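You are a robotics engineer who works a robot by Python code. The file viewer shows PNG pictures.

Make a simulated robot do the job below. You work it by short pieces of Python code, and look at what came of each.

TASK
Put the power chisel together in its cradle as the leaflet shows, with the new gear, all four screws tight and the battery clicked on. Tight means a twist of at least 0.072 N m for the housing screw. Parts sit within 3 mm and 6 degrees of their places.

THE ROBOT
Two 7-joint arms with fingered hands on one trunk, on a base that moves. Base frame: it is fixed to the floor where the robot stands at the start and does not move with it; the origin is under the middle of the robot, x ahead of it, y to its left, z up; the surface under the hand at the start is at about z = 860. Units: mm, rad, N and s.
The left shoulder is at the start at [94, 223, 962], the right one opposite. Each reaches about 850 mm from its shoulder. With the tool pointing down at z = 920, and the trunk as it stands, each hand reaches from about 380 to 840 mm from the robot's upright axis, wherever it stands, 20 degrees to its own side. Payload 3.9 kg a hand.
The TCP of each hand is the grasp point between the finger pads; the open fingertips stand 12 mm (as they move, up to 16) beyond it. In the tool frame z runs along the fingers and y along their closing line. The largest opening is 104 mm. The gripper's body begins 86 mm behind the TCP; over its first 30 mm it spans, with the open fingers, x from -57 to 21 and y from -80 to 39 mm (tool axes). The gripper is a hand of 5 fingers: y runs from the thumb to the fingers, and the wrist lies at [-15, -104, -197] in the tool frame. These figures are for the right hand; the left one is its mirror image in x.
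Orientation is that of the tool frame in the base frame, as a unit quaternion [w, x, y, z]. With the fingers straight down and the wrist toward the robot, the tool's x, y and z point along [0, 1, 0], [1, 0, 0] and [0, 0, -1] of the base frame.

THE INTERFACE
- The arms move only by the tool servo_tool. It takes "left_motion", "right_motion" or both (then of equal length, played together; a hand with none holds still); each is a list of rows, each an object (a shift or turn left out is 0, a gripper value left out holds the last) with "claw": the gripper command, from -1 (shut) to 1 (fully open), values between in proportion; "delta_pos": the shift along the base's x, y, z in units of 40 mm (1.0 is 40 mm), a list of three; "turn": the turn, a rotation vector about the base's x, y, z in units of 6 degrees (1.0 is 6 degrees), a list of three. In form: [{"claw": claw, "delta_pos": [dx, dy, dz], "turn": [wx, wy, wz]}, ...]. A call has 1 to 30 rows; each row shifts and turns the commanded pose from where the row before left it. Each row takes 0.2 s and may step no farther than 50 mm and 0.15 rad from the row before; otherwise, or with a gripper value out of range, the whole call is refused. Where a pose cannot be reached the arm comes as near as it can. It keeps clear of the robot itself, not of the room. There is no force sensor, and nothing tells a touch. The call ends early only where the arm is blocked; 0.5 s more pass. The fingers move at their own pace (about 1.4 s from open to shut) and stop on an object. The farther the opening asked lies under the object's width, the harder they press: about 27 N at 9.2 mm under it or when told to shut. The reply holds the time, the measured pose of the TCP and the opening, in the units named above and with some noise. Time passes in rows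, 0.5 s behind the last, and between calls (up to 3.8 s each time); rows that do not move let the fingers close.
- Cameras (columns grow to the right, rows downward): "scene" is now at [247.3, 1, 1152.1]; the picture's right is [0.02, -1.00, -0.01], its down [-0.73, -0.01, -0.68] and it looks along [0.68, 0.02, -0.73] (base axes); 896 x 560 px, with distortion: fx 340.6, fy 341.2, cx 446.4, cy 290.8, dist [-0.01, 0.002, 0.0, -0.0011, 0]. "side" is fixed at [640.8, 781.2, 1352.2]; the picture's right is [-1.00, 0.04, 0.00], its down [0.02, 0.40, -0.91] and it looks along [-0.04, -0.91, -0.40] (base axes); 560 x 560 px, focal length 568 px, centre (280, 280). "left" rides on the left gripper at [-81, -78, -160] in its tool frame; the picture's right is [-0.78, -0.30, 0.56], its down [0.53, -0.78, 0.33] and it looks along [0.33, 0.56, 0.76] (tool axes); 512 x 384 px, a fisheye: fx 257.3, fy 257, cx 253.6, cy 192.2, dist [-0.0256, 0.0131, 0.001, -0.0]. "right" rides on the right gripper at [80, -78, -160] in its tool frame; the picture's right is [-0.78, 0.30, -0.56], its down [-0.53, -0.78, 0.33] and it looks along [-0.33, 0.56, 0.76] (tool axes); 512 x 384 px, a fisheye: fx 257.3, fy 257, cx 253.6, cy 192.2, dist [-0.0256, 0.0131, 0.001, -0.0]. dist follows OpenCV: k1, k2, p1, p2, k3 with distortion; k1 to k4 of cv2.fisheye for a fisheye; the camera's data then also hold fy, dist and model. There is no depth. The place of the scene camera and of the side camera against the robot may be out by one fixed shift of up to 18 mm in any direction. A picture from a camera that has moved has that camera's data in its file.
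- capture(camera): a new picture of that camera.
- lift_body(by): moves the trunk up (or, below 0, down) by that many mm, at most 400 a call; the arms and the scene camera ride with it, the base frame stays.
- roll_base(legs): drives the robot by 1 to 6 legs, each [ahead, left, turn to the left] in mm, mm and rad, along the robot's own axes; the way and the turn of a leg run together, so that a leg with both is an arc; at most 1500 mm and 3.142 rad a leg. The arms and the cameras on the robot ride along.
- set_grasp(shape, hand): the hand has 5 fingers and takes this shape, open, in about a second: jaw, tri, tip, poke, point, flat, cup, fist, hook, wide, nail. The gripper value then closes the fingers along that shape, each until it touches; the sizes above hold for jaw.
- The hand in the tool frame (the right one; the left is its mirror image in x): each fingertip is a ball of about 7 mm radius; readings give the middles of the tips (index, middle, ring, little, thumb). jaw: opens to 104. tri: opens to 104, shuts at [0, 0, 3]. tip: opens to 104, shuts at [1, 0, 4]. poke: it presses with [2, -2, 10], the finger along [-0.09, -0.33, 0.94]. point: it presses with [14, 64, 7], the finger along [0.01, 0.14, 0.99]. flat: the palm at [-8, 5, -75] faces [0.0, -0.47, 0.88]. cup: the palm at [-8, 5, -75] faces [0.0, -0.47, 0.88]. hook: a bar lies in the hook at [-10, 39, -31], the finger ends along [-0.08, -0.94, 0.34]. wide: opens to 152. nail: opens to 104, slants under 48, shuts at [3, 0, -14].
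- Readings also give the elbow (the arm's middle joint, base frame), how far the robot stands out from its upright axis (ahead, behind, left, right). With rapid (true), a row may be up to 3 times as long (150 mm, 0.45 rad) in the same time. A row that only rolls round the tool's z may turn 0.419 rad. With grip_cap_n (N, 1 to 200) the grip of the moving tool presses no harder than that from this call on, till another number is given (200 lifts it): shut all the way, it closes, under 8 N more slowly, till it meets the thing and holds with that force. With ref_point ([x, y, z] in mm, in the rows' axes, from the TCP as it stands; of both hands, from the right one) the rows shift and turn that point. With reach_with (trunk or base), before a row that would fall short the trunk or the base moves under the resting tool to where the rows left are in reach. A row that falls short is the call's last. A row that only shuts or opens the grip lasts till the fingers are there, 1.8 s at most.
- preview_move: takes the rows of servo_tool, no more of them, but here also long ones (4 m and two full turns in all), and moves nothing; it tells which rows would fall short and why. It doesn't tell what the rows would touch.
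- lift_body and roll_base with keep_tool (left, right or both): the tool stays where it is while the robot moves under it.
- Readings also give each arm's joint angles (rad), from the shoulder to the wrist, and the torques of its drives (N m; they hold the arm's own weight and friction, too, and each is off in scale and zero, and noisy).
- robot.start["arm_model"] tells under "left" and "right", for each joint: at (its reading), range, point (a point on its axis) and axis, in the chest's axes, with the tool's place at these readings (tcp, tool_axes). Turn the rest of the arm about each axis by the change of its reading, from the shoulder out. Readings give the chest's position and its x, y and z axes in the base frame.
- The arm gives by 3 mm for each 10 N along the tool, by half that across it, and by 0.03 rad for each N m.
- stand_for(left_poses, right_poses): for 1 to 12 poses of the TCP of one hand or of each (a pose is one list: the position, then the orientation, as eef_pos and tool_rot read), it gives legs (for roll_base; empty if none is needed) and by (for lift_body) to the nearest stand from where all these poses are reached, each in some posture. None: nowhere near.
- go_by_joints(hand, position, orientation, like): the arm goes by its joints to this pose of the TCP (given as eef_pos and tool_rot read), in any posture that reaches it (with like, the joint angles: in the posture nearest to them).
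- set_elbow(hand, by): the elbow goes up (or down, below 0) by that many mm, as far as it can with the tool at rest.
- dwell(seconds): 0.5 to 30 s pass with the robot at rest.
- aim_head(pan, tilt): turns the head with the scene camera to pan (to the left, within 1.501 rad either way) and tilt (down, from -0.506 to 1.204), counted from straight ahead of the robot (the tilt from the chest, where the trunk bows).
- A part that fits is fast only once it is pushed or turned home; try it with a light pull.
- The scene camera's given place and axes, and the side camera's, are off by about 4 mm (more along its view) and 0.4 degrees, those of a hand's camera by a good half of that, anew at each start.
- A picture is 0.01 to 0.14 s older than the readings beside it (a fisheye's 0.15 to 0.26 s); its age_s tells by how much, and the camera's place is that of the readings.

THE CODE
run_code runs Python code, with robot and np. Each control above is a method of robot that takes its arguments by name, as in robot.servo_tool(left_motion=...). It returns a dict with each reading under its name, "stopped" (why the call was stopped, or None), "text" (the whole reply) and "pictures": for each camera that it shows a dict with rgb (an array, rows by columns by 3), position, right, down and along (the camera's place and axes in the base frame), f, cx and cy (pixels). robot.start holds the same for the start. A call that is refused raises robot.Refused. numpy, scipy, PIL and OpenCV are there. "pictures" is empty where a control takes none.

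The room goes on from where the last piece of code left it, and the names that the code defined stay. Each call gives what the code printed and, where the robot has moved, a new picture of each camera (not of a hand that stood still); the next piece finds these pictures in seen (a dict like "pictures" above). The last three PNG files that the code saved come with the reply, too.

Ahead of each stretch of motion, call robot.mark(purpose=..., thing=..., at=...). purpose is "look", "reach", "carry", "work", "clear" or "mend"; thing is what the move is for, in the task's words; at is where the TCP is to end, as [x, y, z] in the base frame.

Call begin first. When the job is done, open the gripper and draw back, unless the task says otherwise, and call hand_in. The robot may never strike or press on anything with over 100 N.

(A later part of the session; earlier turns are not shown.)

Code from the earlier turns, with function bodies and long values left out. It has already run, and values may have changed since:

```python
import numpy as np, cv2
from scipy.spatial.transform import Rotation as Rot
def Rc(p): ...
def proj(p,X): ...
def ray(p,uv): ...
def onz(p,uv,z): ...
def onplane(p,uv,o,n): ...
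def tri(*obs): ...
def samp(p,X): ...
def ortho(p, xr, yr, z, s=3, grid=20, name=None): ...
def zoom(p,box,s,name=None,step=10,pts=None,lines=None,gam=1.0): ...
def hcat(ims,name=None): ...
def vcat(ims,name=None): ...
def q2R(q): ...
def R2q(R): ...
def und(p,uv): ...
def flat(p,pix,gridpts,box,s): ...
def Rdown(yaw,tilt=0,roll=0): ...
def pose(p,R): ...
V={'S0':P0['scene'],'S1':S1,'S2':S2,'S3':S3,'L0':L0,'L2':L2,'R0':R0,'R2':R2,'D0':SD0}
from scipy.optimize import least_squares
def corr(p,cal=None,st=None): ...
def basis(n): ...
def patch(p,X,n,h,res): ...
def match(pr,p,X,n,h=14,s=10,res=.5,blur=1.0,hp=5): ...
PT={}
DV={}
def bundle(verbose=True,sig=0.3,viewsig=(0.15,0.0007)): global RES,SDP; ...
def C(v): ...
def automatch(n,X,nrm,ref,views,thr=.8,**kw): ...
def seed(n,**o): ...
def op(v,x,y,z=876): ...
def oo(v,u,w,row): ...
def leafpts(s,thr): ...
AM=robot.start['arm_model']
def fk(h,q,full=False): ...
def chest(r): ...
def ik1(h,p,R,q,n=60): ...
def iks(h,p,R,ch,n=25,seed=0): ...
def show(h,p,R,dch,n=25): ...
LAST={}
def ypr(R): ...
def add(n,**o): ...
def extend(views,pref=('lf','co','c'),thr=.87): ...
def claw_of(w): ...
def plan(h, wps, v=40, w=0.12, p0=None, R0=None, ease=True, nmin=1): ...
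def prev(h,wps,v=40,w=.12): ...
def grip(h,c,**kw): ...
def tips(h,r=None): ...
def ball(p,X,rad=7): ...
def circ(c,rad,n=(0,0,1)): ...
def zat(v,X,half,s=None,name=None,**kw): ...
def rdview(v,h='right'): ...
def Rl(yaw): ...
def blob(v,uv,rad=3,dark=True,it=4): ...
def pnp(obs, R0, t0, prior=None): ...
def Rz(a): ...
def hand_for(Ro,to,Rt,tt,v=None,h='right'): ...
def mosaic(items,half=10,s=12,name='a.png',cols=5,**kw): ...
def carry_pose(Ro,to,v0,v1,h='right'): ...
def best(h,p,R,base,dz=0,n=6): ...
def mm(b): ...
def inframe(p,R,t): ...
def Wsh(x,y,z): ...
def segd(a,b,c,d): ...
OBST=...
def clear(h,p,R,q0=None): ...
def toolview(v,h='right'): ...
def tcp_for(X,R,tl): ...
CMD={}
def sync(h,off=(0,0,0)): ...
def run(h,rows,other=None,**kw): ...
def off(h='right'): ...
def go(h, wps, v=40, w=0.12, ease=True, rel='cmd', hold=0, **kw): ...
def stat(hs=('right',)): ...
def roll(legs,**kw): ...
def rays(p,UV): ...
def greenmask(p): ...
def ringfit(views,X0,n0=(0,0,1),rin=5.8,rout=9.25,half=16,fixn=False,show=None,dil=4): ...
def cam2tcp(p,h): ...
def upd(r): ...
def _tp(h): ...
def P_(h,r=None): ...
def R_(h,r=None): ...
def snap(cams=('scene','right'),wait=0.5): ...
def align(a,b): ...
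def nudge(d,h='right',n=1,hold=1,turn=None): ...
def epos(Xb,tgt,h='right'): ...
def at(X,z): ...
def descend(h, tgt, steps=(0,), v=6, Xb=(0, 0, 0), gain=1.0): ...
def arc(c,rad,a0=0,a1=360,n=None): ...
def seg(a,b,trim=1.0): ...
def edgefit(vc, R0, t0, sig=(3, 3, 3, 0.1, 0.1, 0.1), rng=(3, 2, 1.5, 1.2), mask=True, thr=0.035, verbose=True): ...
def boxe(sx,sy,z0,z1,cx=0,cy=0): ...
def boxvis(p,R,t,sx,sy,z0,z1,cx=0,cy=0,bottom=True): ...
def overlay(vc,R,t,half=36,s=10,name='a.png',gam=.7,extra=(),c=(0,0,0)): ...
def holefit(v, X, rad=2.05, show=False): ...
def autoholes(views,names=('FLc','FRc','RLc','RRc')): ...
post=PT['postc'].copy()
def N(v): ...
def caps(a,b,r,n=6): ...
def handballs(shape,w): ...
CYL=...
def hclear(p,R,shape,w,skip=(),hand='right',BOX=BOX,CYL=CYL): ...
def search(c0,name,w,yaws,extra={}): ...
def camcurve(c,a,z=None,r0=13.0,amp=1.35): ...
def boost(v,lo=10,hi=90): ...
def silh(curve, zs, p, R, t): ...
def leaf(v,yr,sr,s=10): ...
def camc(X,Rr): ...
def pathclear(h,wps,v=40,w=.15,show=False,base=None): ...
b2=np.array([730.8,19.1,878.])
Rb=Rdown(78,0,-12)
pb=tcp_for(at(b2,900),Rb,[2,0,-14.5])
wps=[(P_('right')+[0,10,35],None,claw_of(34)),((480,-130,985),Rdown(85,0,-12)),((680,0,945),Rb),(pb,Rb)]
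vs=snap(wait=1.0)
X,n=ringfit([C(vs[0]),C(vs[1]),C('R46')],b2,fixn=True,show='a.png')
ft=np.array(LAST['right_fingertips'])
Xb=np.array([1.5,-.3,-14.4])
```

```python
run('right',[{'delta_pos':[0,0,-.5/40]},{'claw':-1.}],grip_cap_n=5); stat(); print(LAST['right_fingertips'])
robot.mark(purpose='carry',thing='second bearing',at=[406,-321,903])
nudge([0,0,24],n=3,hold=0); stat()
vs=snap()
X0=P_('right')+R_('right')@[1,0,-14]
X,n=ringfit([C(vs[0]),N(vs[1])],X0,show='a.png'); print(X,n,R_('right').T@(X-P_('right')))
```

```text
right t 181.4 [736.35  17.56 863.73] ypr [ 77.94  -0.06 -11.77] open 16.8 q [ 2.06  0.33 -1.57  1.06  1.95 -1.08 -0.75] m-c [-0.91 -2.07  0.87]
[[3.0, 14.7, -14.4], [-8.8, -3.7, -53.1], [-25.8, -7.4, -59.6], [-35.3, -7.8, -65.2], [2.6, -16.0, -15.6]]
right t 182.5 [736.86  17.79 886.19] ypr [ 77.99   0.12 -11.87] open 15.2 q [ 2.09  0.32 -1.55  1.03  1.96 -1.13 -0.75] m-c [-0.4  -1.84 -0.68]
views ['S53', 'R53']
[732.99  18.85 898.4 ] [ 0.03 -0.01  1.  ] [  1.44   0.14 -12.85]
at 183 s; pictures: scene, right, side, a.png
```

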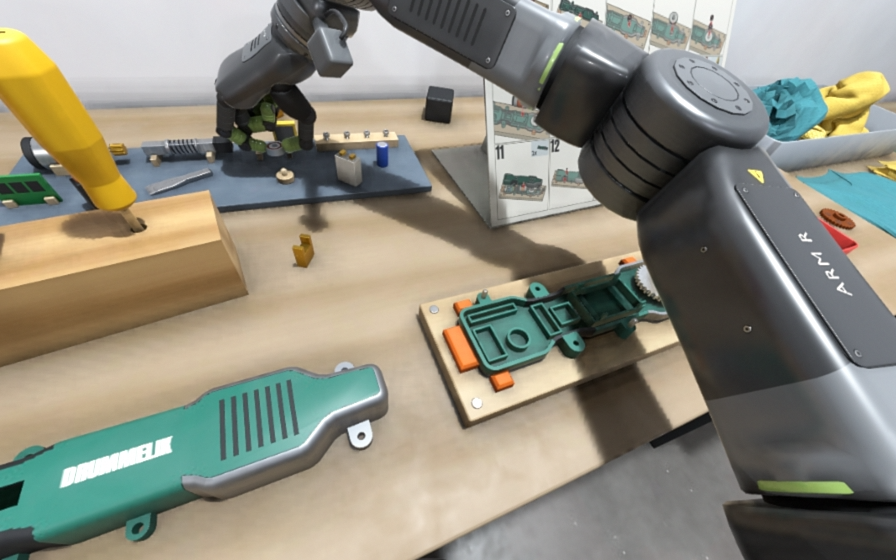

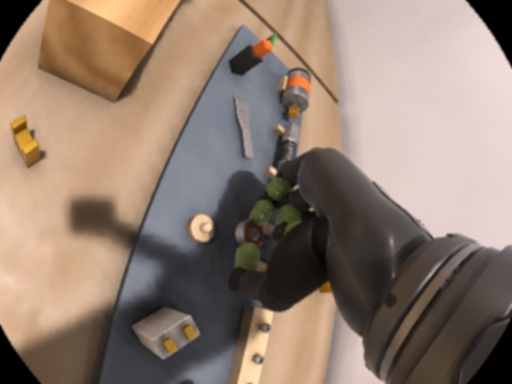

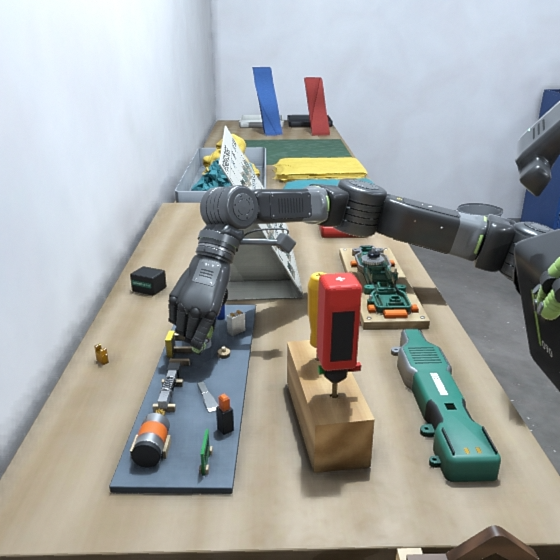

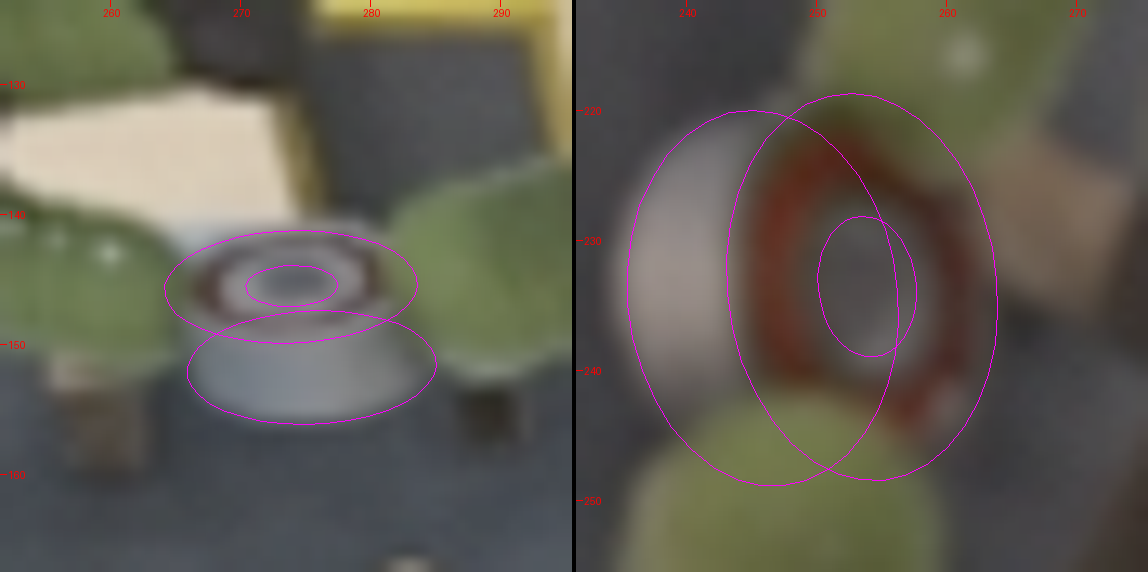

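```python
bXb=np.array([1.44,.14,-12.85]); Rb2=Rdown(65,0,-13); p=tcp_for(at(post,932),Rb2,bXb)
wps=[((690,0,935),Rb),((480,-130,965),Rdown(72,0,-12)),(p+[0,12,18],Rb2),(p,Rb2)]
pathclear('right',wps)
go('right',wps,v=[25,32,30,12],w=.1); stat()
vs=snap(wait=1.)
X0=P_('right')+R_('right')@bXb
X,n=ringfit([C(vs[0]),N(vs[1])],X0,show='a.png'); print(X,n,R_('right').T@(X-P_('right'))); autoholes(vs)
```

```text
rows 14 ikerr 0.000 margin 0.35 {'leafL': (52, 'fore', 0)} q [ 2.43  1.75 -1.46  2.14  2.11 -1.53 -0.67]
rows 21 err [-0.29 -0.77 -0.46] [ 0.03 -0.1  -0.13] meas-cmd [-0.29 -0.77 -0.46] [ 0.03 -0.1  -0.13]
right t 188.4 [ 405.74 -322.5   919.34] ypr [ 64.87  -0.07 -13.08] open 14.7 q [ 2.38  1.75 -1.4   2.14  2.11 -1.52 -0.66] m-c [-0.29 -0.77 -0.46]
views ['S54', 'R54']
[ 400.01 -321.3   932.63] [0.03 0.04 1.  ] [  2.36  -1.51 -14.61]
S54 [('FLc', [-0.5, -0.7]), ('RLc', [0.1, -0.2]), ('RRc', [-0.1, -0.2])]
R54 [('FLc', [0.8, 0.3]), ('FRc', [0.3, -0.0]), ('RLc', [-0.8, 0.5]), ('RRc', [-0.6, 0.1])]
at 189 s; pictures: scene, right, side, a.png
```

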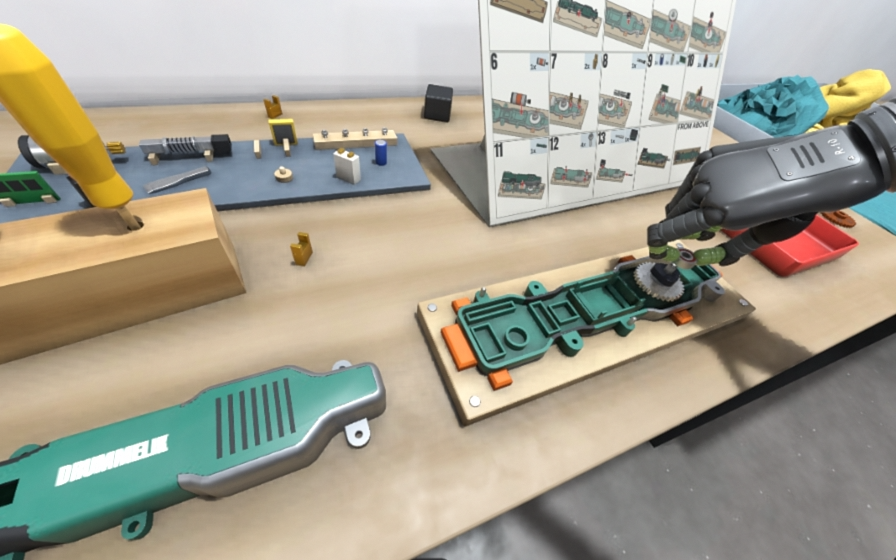

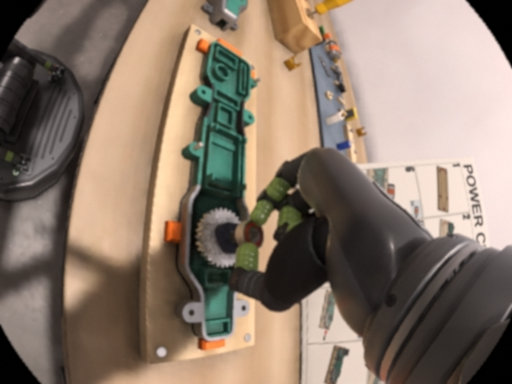

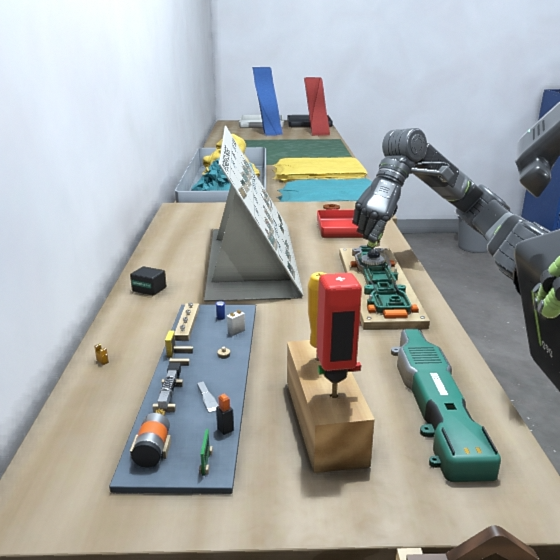

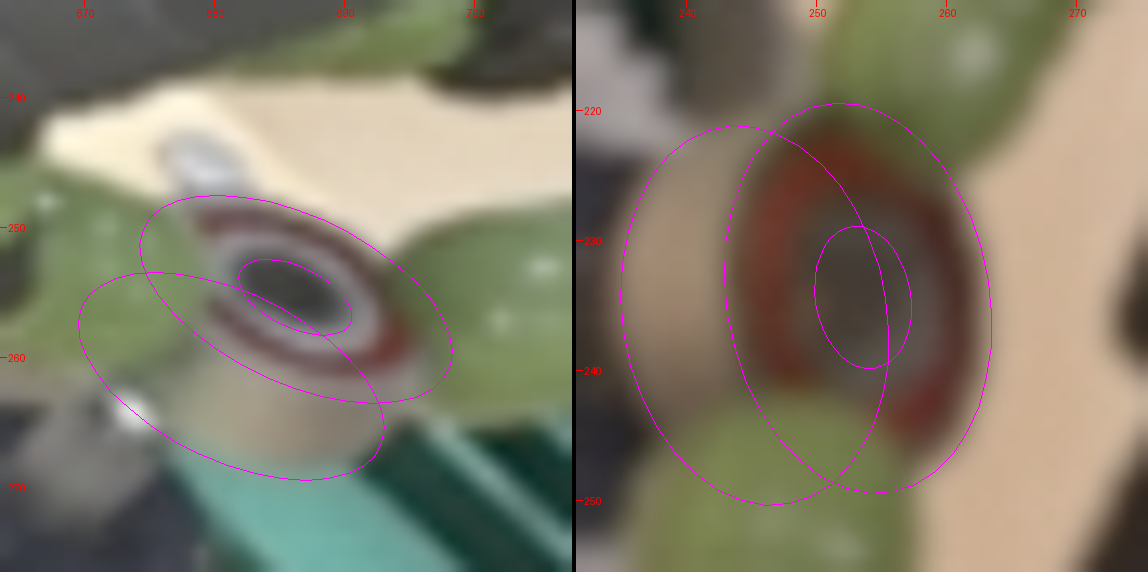

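```python
print(list(DV.keys())[-5:], DV['R48'] if 'R48' in DV else None)
def lock(v,names=('FLc','FRc','RLc','RRc'),extra=(),sig=.25):
    DV.pop(v,None); obs=list(extra)
    for n in names:
        uv=holefit(v,PT[n])
        if uv is not None: obs.append((PT[n],uv))
    if not obs: print(v,'no holes'); return
    X=np.array([o[0] for o in obs]); U=np.array([o[1] for o in obs]); ps=np.array([.3]*3+[.0012]*3) if v[0]=='S' else np.array([.6]*3+[.003]*3)
    def f(x):
        DV[v]=x*ps; return np.r_[((proj(C(v),X)-U)/sig).ravel(),x]
    r0=f(np.zeros(6)); s=least_squares(f,np.zeros(6),diff_step=None,x_scale=1,jac='3-point'); r1=f(s.x)
    print(v,len(obs),'holes; px before',(r0[:-6]*sig).round(1),'after',(r1[:-6]*sig).round(1))
for v in vs: lock(v)
X,n=ringfit([C(vs[0]),C(vs[1])],X0,show='a.png'); print(X,n,X-post)
hcat([zat(C(vs[0]),post,22,18,lines=[circ(post,3.5),circ(at(post,909),3.5)],gam=.7),zat(C(vs[1]),post,30,13,lines=[circ(post,3.5),circ(at(post,909),3.5)],gam=.6)],'b.png')
```

```text
['S35', 'S36', 'S38', 'R39', 'S39'] None
S54 3 holes; px before [ 0.5  0.7 -0.1  0.2  0.1  0.2] after [ 0.2  0.3 -0.2 -0.1 -0.  -0.1]
R54 4 holes; px before [-0.8 -0.3 -0.3  0.   0.8 -0.5  0.6 -0.1] after [-0.2 -0.   0.1  0.   0.1 -0.1  0.   0.1]
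[ 399.98 -321.21  932.56] [0.03 0.03 1.  ] [-2.22 -1.42 13.6 ]
at 189 s; pictures: a.png, b.png
```

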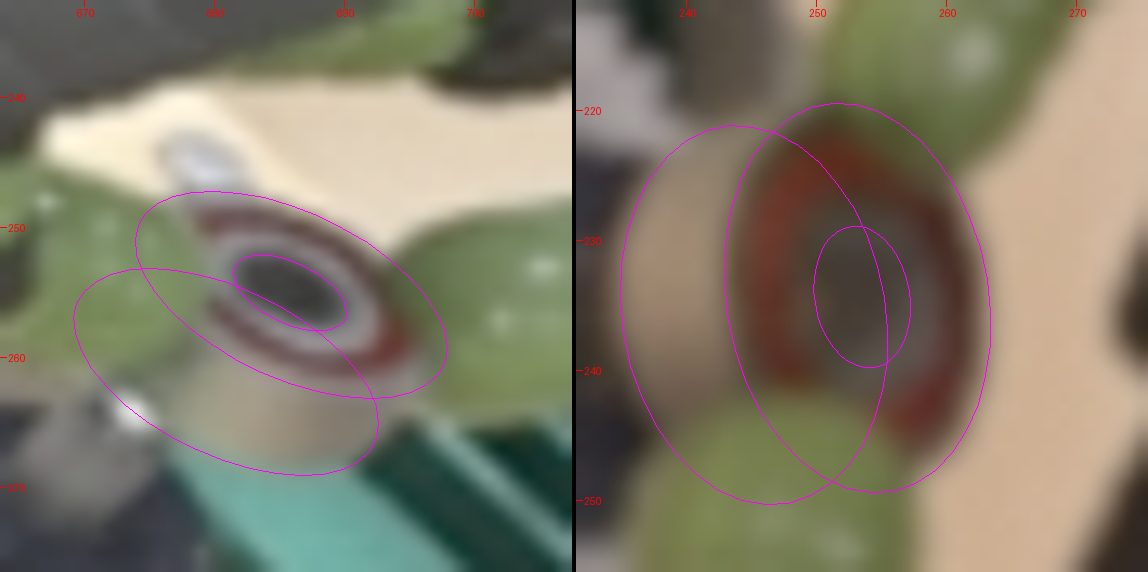

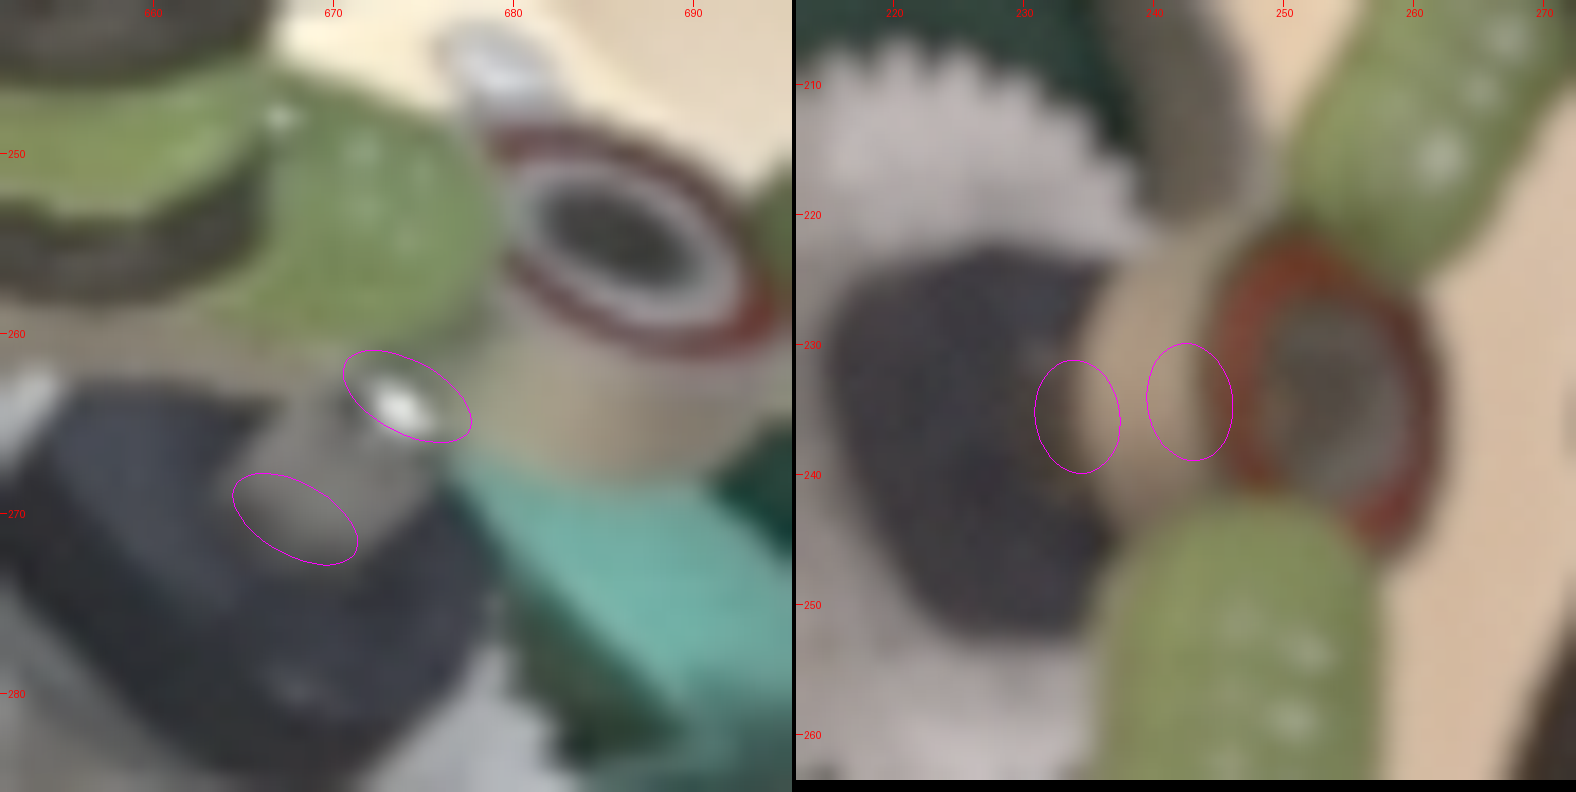

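```python
bXb=R_('right').T@(X-P_('right'))
descend('right',at(post,917.5)+[-.2,-.1,0],steps=(11.5,7),v=4,Xb=bXb,gain=.9)
```

```text
step 11.5 err [-0.62  0.19 -0.5 ] m-c [-0.74 -0.27 -1.38]
step 7 err [ 0.72 -0.15  4.9 ] m-c [ 0.07 -0.42  3.53]
at 190 s; pictures: scene, right, side
```

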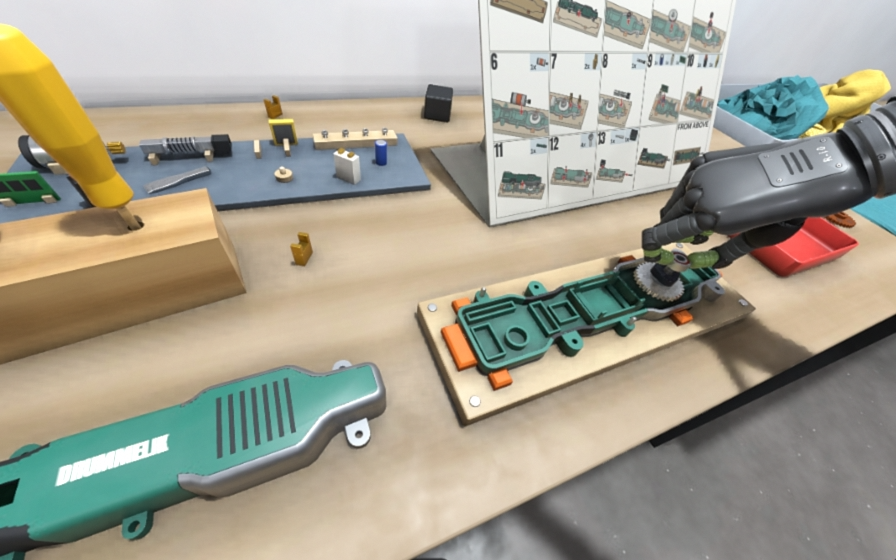

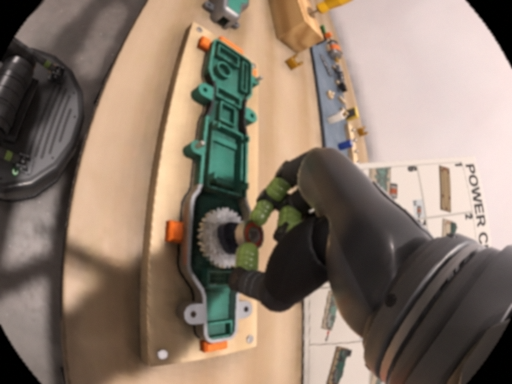

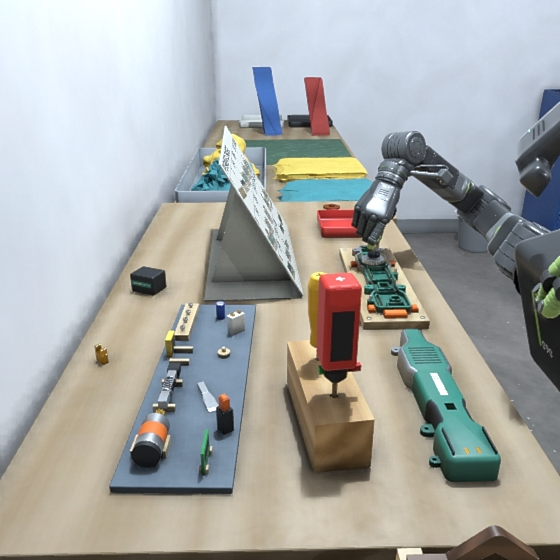

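```python
vs=snap(); stat(); print(LAST['right_eef_pos'],CMD['right'][0])
for v in vs: lock(v)
X0=P_('right')+R_('right')@bXb
X,n=ringfit([C(vs[0]),C(vs[1])],X0,show='a.png'); print(X0,X,n,X-post)
hcat([zat(C(vs[0]),post,22,18,lines=[circ(post,3.5),circ(at(post,909),3.5)],gam=.7),zat(C(vs[1]),post,30,13,lines=[circ(post,3.5),circ(at(post,909),3.5)],gam=.6)],'b.png')
```

```text
views ['S55', 'R55']
right t 190.9 [ 408.5  -321.04  915.69] ypr [ 64.84  -0.01 -13.04] open 15.2 q [ 2.37  1.75 -1.42  2.15  2.1  -1.5  -0.67] m-c [ 0.1  -0.33  3.44]
[409.6, -321.3, 912.9] [ 408.41 -320.7   912.25]
S55 3 holes; px before [ 0.6  0.7 -0.1  0.1  0.2  0.1] after [ 0.2  0.3 -0.2 -0.1  0.  -0.1]
R55 no holes
[ 402.77 -319.94  929.32] [ 405.38 -319.39  927.04] [0.05 0.02 1.  ] [3.18 0.4  8.09]
at 191 s; pictures: scene, side, a.png, b.png
```

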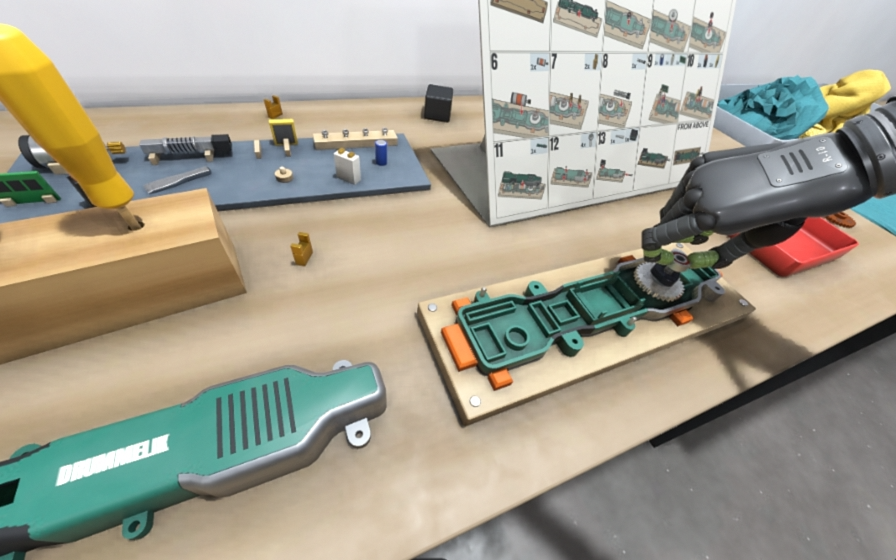

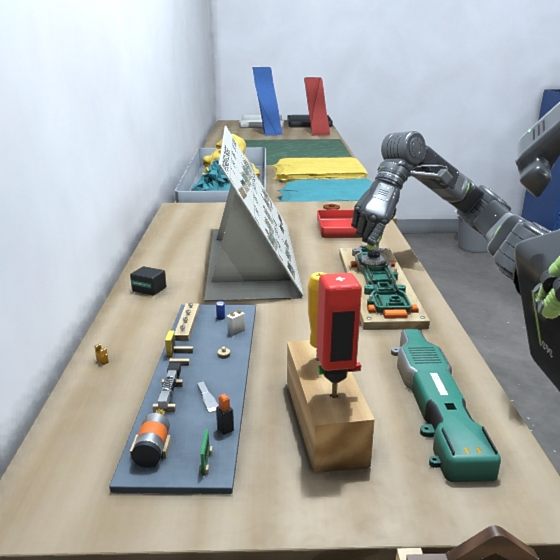

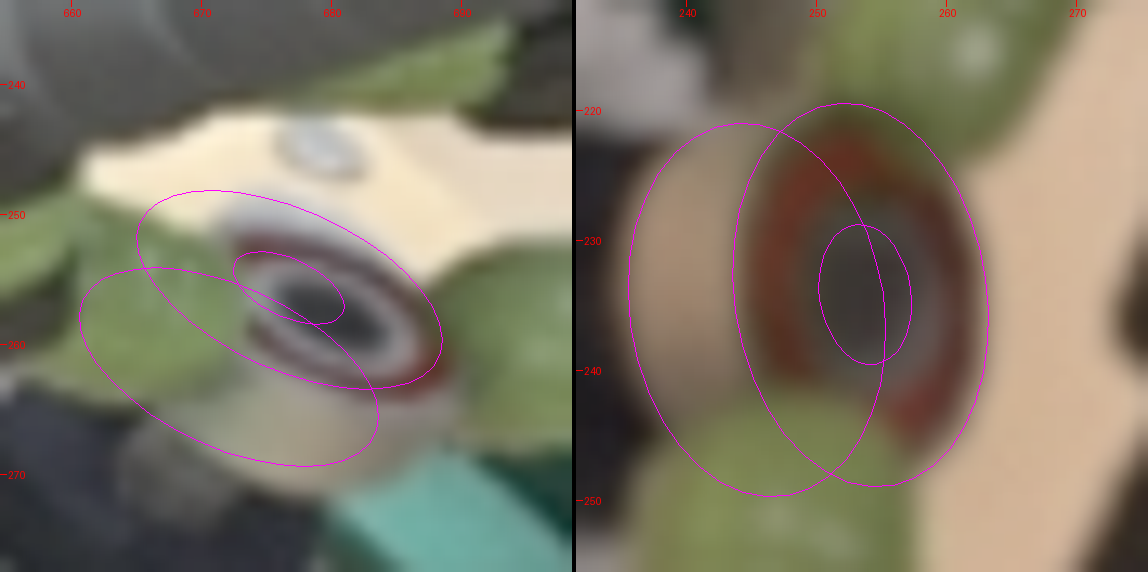

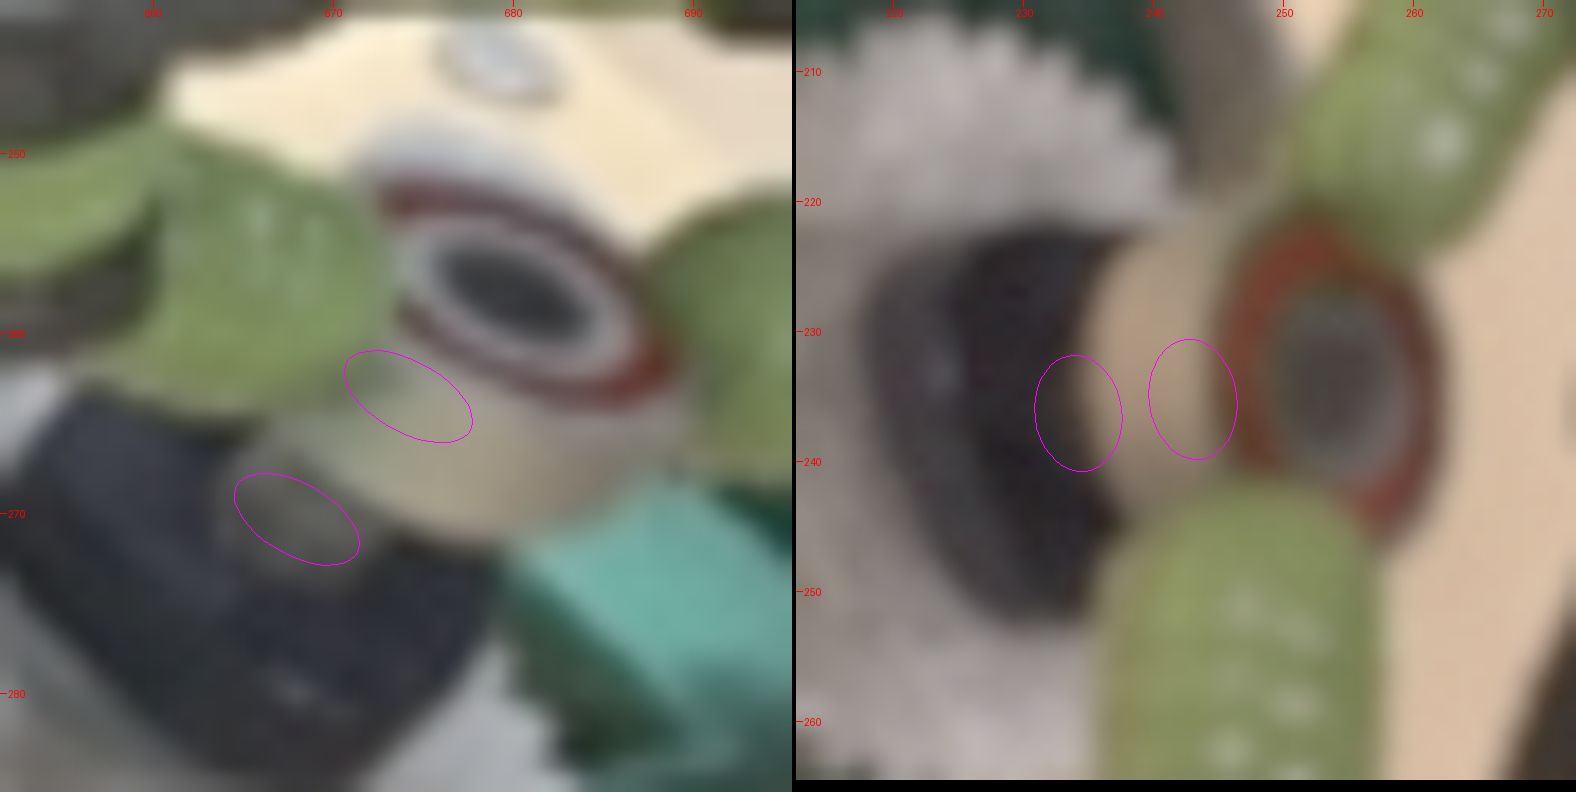

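```python
mosaic([(v,PT[n]) for v in ('R54','R55') for n in ('FLc','FRc','RLc','RRc')],half=10,s=14,cols=4)
for i in range(3):
    r=robot.capture(camera='right'); p=r['pictures']['right']; print(p['position'],p.get('age_s'),r.get('right_eef_pos'))
print(V['R54']['position'],V['R55']['position'],V['R54']['right_P'],V['R55']['right_P'])
```

```text
[ 271.6 -343.5 1053.1] 0.181 None
[ 271.6 -343.5 1053.1] 0.181 None
[ 271.6 -343.5 1053.1] 0.181 None
[ 268.7 -344.9 1056.2] [ 271.6 -343.5 1053.1] [ 405.73 -322.29  918.93] [ 408.5  -321.04  915.69]
(h)
at 191 s; pictures: a.png
```

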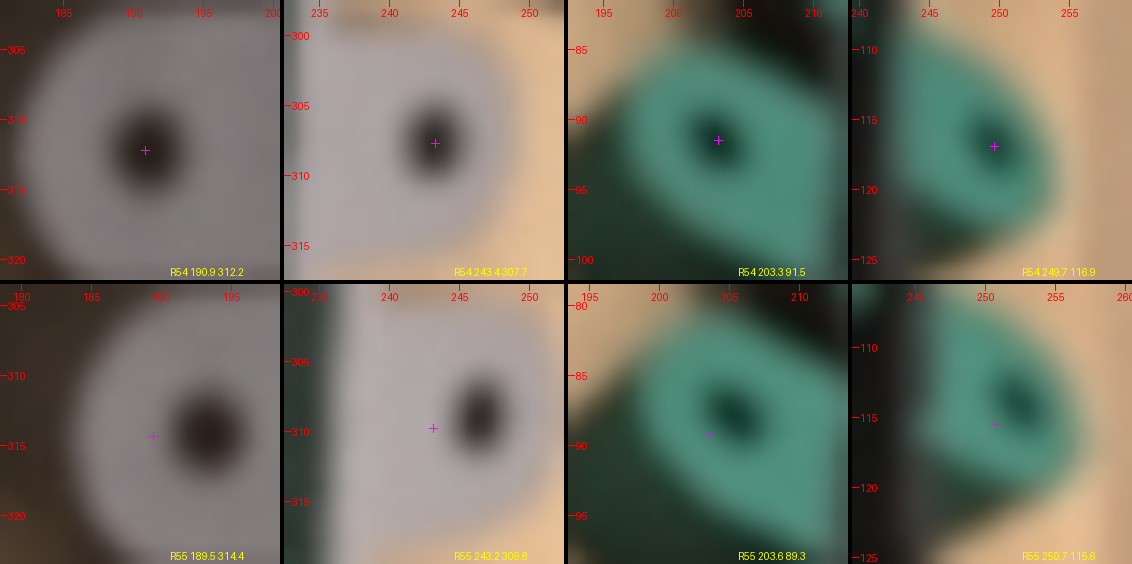

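```python
def holefit2(v,X,rad=2.05,rng=4.5):
    best_=None
    for dx in (0,-2.5,2.5):
        for dy in (0,-2.5,2.5):
            uv=holefit(v,np.array(X)+[dx,dy,0],rad)
            if uv is not None: return uv
    return None
def lock(v,names=('FLc','FRc','RLc','RRc'),extra=(),sig=.25,pt=None):
    DV.pop(v,None); obs=list(extra)
    for n in names:
        uv=holefit(v,PT[n]) if v[0]=='S' else holefit2(v,PT[n])
        if uv is not None: obs.append((PT[n],uv))
    if not obs: print(v,'no holes'); return
    X=np.array([o[0] for o in obs]); U=np.array([o[1] for o in obs]); ps=np.array([.3]*3+[.0012]*3) if v[0]=='S' else np.array([pt or 1.2]*3+[.003]*3)
    def f(x):
        DV[v]=x*ps; return np.r_[((proj(C(v),X)-U)/sig).ravel(),x]
    r0=f(np.zeros(6)); s=least_squares(f,np.zeros(6),jac='3-point'); r1=f(s.x)
    print(v,len(obs),'holes; px before',(r0[:-6]*sig).round(1),'after',(r1[:-6]*sig).round(1))
def truehand(v,h='right'):
    # hand pose that goes with the locked picture
    a,b=N(v),C(v); D=Rc(b).T@Rc(a); return b['position']+D@(V[v][h+'_P']-a['position']), D@V[v][h+'_R']
for v in ('R54','R55'):
    lock(v); p,R=truehand(v); print(p,ypr(R),'cam-derived',V[v]['right_P'],'raw',V[v]['rd']['right_eef_pos'])
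X,n=ringfit([C(vs[0]),C(vs[1])],X0,show='a.png'); print(X0,X,n,X-post)
```

```text
R54 4 holes; px before [-0.8 -0.3 -0.3  0.   0.8 -0.5  0.6 -0.1] after [-0.2 -0.   0.1  0.   0.1 -0.   0.   0.1]
[ 405.41 -322.22  919.22] [ 64.6   -0.23 -13.01] cam-derived [ 405.73 -322.29  918.93] raw [407.0, -321.9, 918.5]
R55 4 holes; px before [-3.9  0.2 -3.3  0.7 -1.8  1.4 -1.8  1.5] after [-0.3 -0.1  0.1 -0.   0.1  0.1  0.1  0.1]
[ 407.32 -321.82  913.14] [ 64.51  -0.04 -12.92] cam-derived [ 408.5  -321.04  915.69] raw [409.6, -321.3, 912.9]
[ 402.77 -319.94  929.32] [ 402.03 -320.62  926.74] [0.07 0.   1.  ] [-0.17 -0.84  7.78]
at 191 s; pictures: a.png
```

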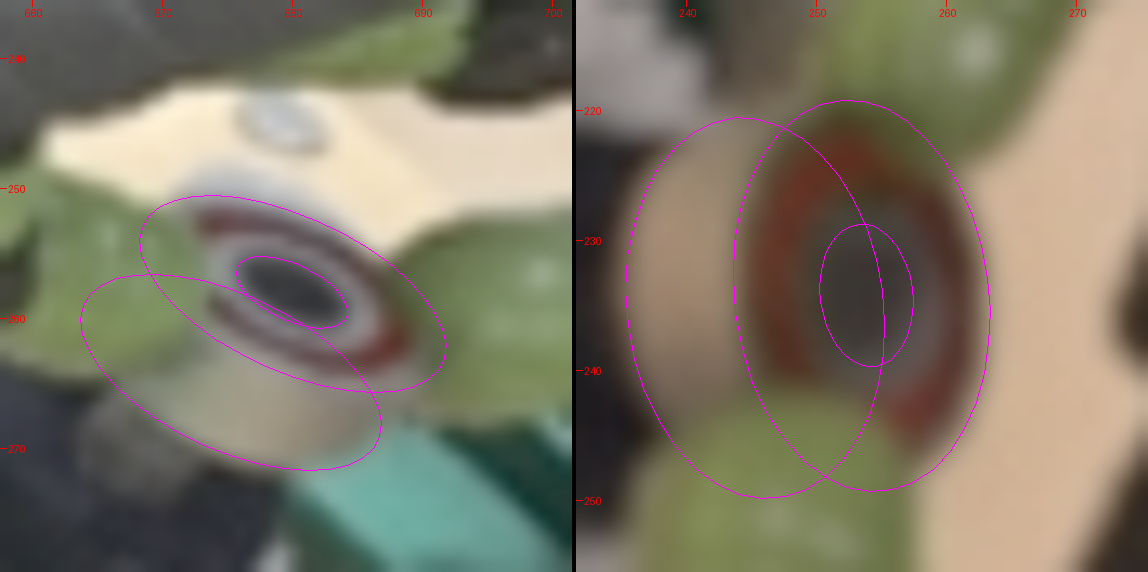

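```python
run('right',[{'delta_pos':[.7/40,.9/40,0],'turn':[0,-1.5/6,0]},{'delta_pos':[0,0,0]},{'delta_pos':[0,0,-2/40]},{'delta_pos':[0,0,-1/40]}])
vs=snap()
for v in vs: lock(v)
p,R=truehand(vs[1]); print(p,p-CMD['right'][0],off()[0],np.array(LAST['right_eef_pos'])-CMD['right'][0])
X,n=ringfit([C(vs[0]),C(vs[1])],p+R@bXb,show='a.png'); print(X,n,X-post)
```

```text
views ['S56', 'R56']
S56 4 holes; px before [ 0.6  0.8  0.8  0.7 -0.   0.2  0.2  0.2] after [ 0.1  0.1  0.3  0.2 -0.2 -0.2 -0.1 -0.1]
R56 4 holes; px before [-1.2 -0.  -0.6  0.4  0.4  0.2  0.2  0.4] after [-0.2 -0.   0.1  0.   0.1  0.  -0.   0. ]
[ 408.01 -320.7   909.45] [-1.1  -0.89  0.21] [-0.81 -0.66  0.47] [-0.51  0.5   1.05]
[ 402.12 -319.56  922.79] [0.01 0.04 1.  ] [-0.08  0.22  3.83]
at 192 s; pictures: scene, right, side, a.png
```

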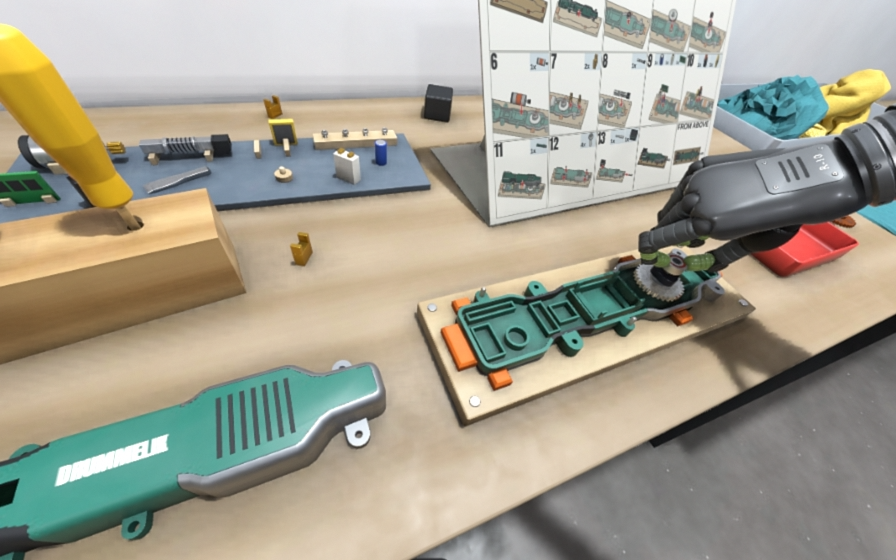

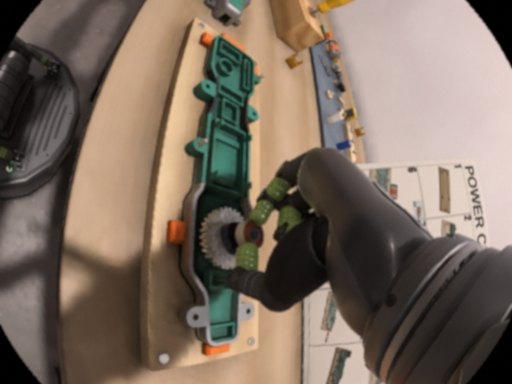

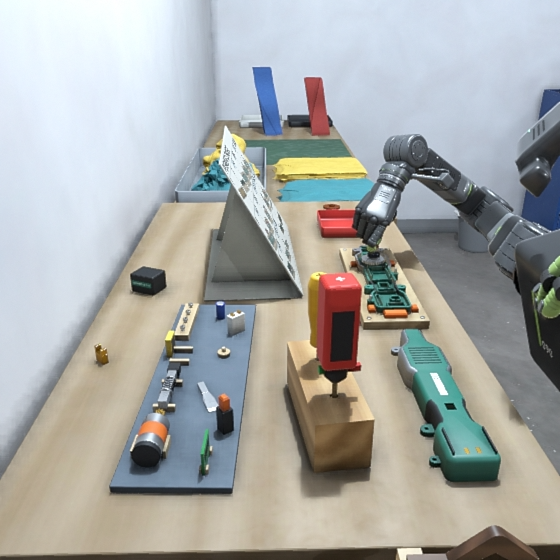

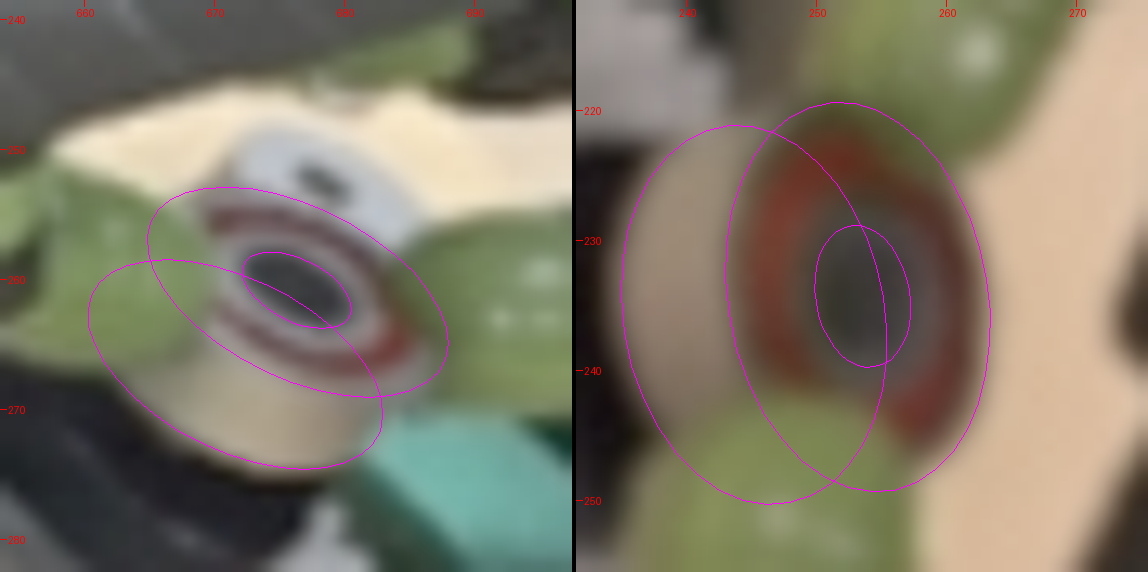

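```python
nudge([0,0,-6],n=2,hold=1); print(off()[0],np.array(LAST['right_eef_pos'])-CMD['right'][0])
robot.mark(purpose='clear',thing='second bearing',at=[409,-320,950])
grip('right',claw_of(34))
go('right',[(CMD['right'][0]+[0,0,45],None)],v=18)
vs=snap()
for v in vs: lock(v)
X,n=ringfit([C(vs[0]),C(vs[1])],at(post,917),show='a.png'); print(X,n,X-post)
```

```text
[-0.76 -1.78  0.52] [ 0.69 -0.3   0.85]
rows 3 err [-1.59 -1.2   0.53] None meas-cmd [-1.59 -1.2   0.53] [-0.17 -0.14 -0.27]
views ['S57', 'R57']
S57 4 holes; px before [ 0.6  0.7  0.6  0.5 -0.   0.1  0.2  0.1] after [ 0.1  0.2  0.1  0.1 -0.2 -0.2 -0.1 -0.1]
R57 4 holes; px before [-1.   0.2 -0.5  0.5  0.4  0.1  0.4  0.4] after [-0.2 -0.1  0.1  0.   0.1 -0.   0.1  0.1]
[ 402.63 -319.78  916.38] [-0.   -0.01  1.  ] [ 0.43  0.01 -2.58]
at 196 s; pictures: scene, right, side, a.png
```

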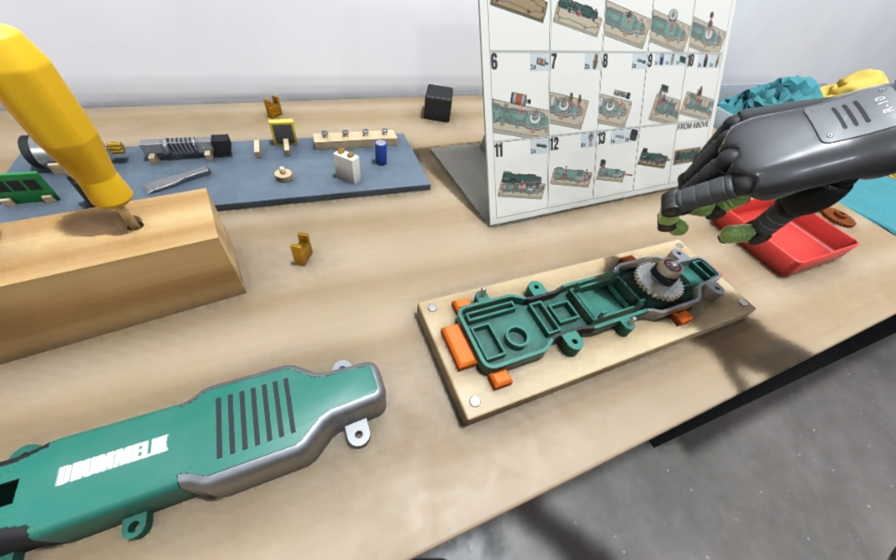

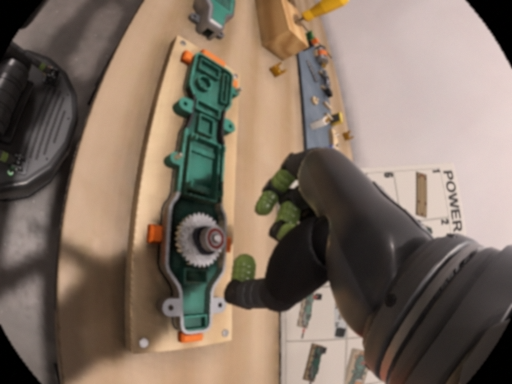

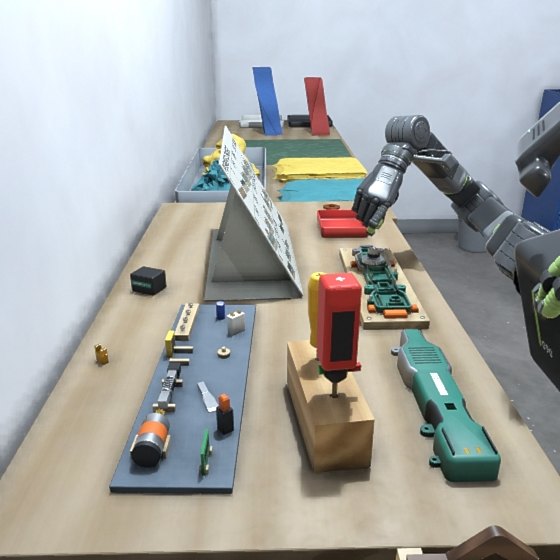

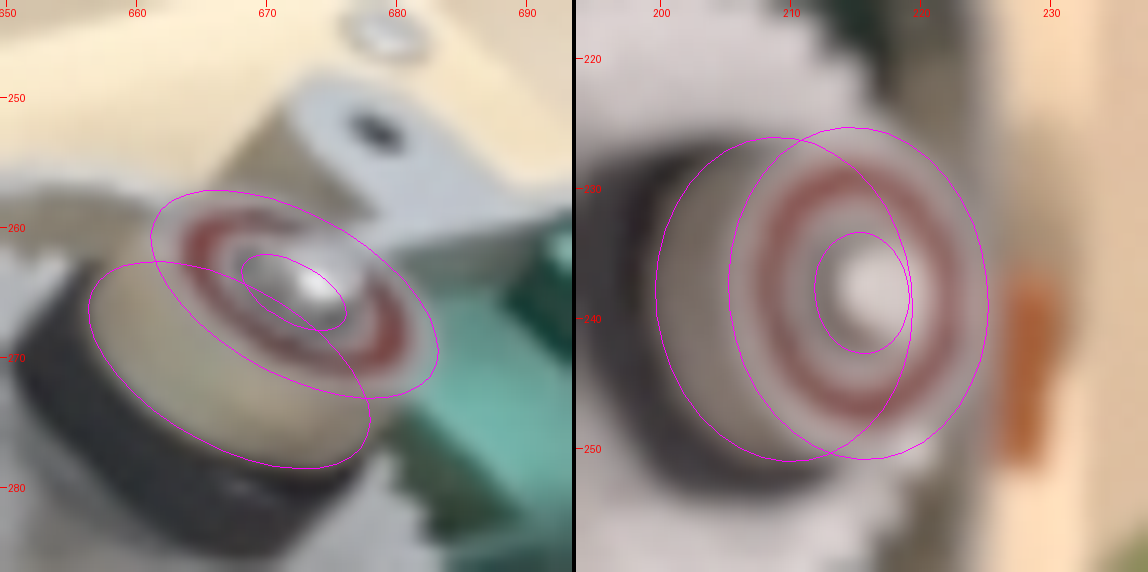

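```python
del CYL['bA'],CYL['cam']
snap(('side','left'),wait=0)
M0=np.array([785,215,890.])
hcat([zat('S0',M0,40,8),zat('S57',M0,40,8),zat('D58',M0,40,8)],'a.png')
hcat([zat('R52',M0,32,10),zat('R47',M0,32,10),zat('L58',M0,32,10)],'b.png')
hcat([leaf('S2',(-215,-295),(45,-45),10),leaf('S2',(-295,-375),(45,-45),10)],'c.png')
```

```text
views ['D58', 'L58']
at 196 s; pictures: a.png, b.png, c.png
```

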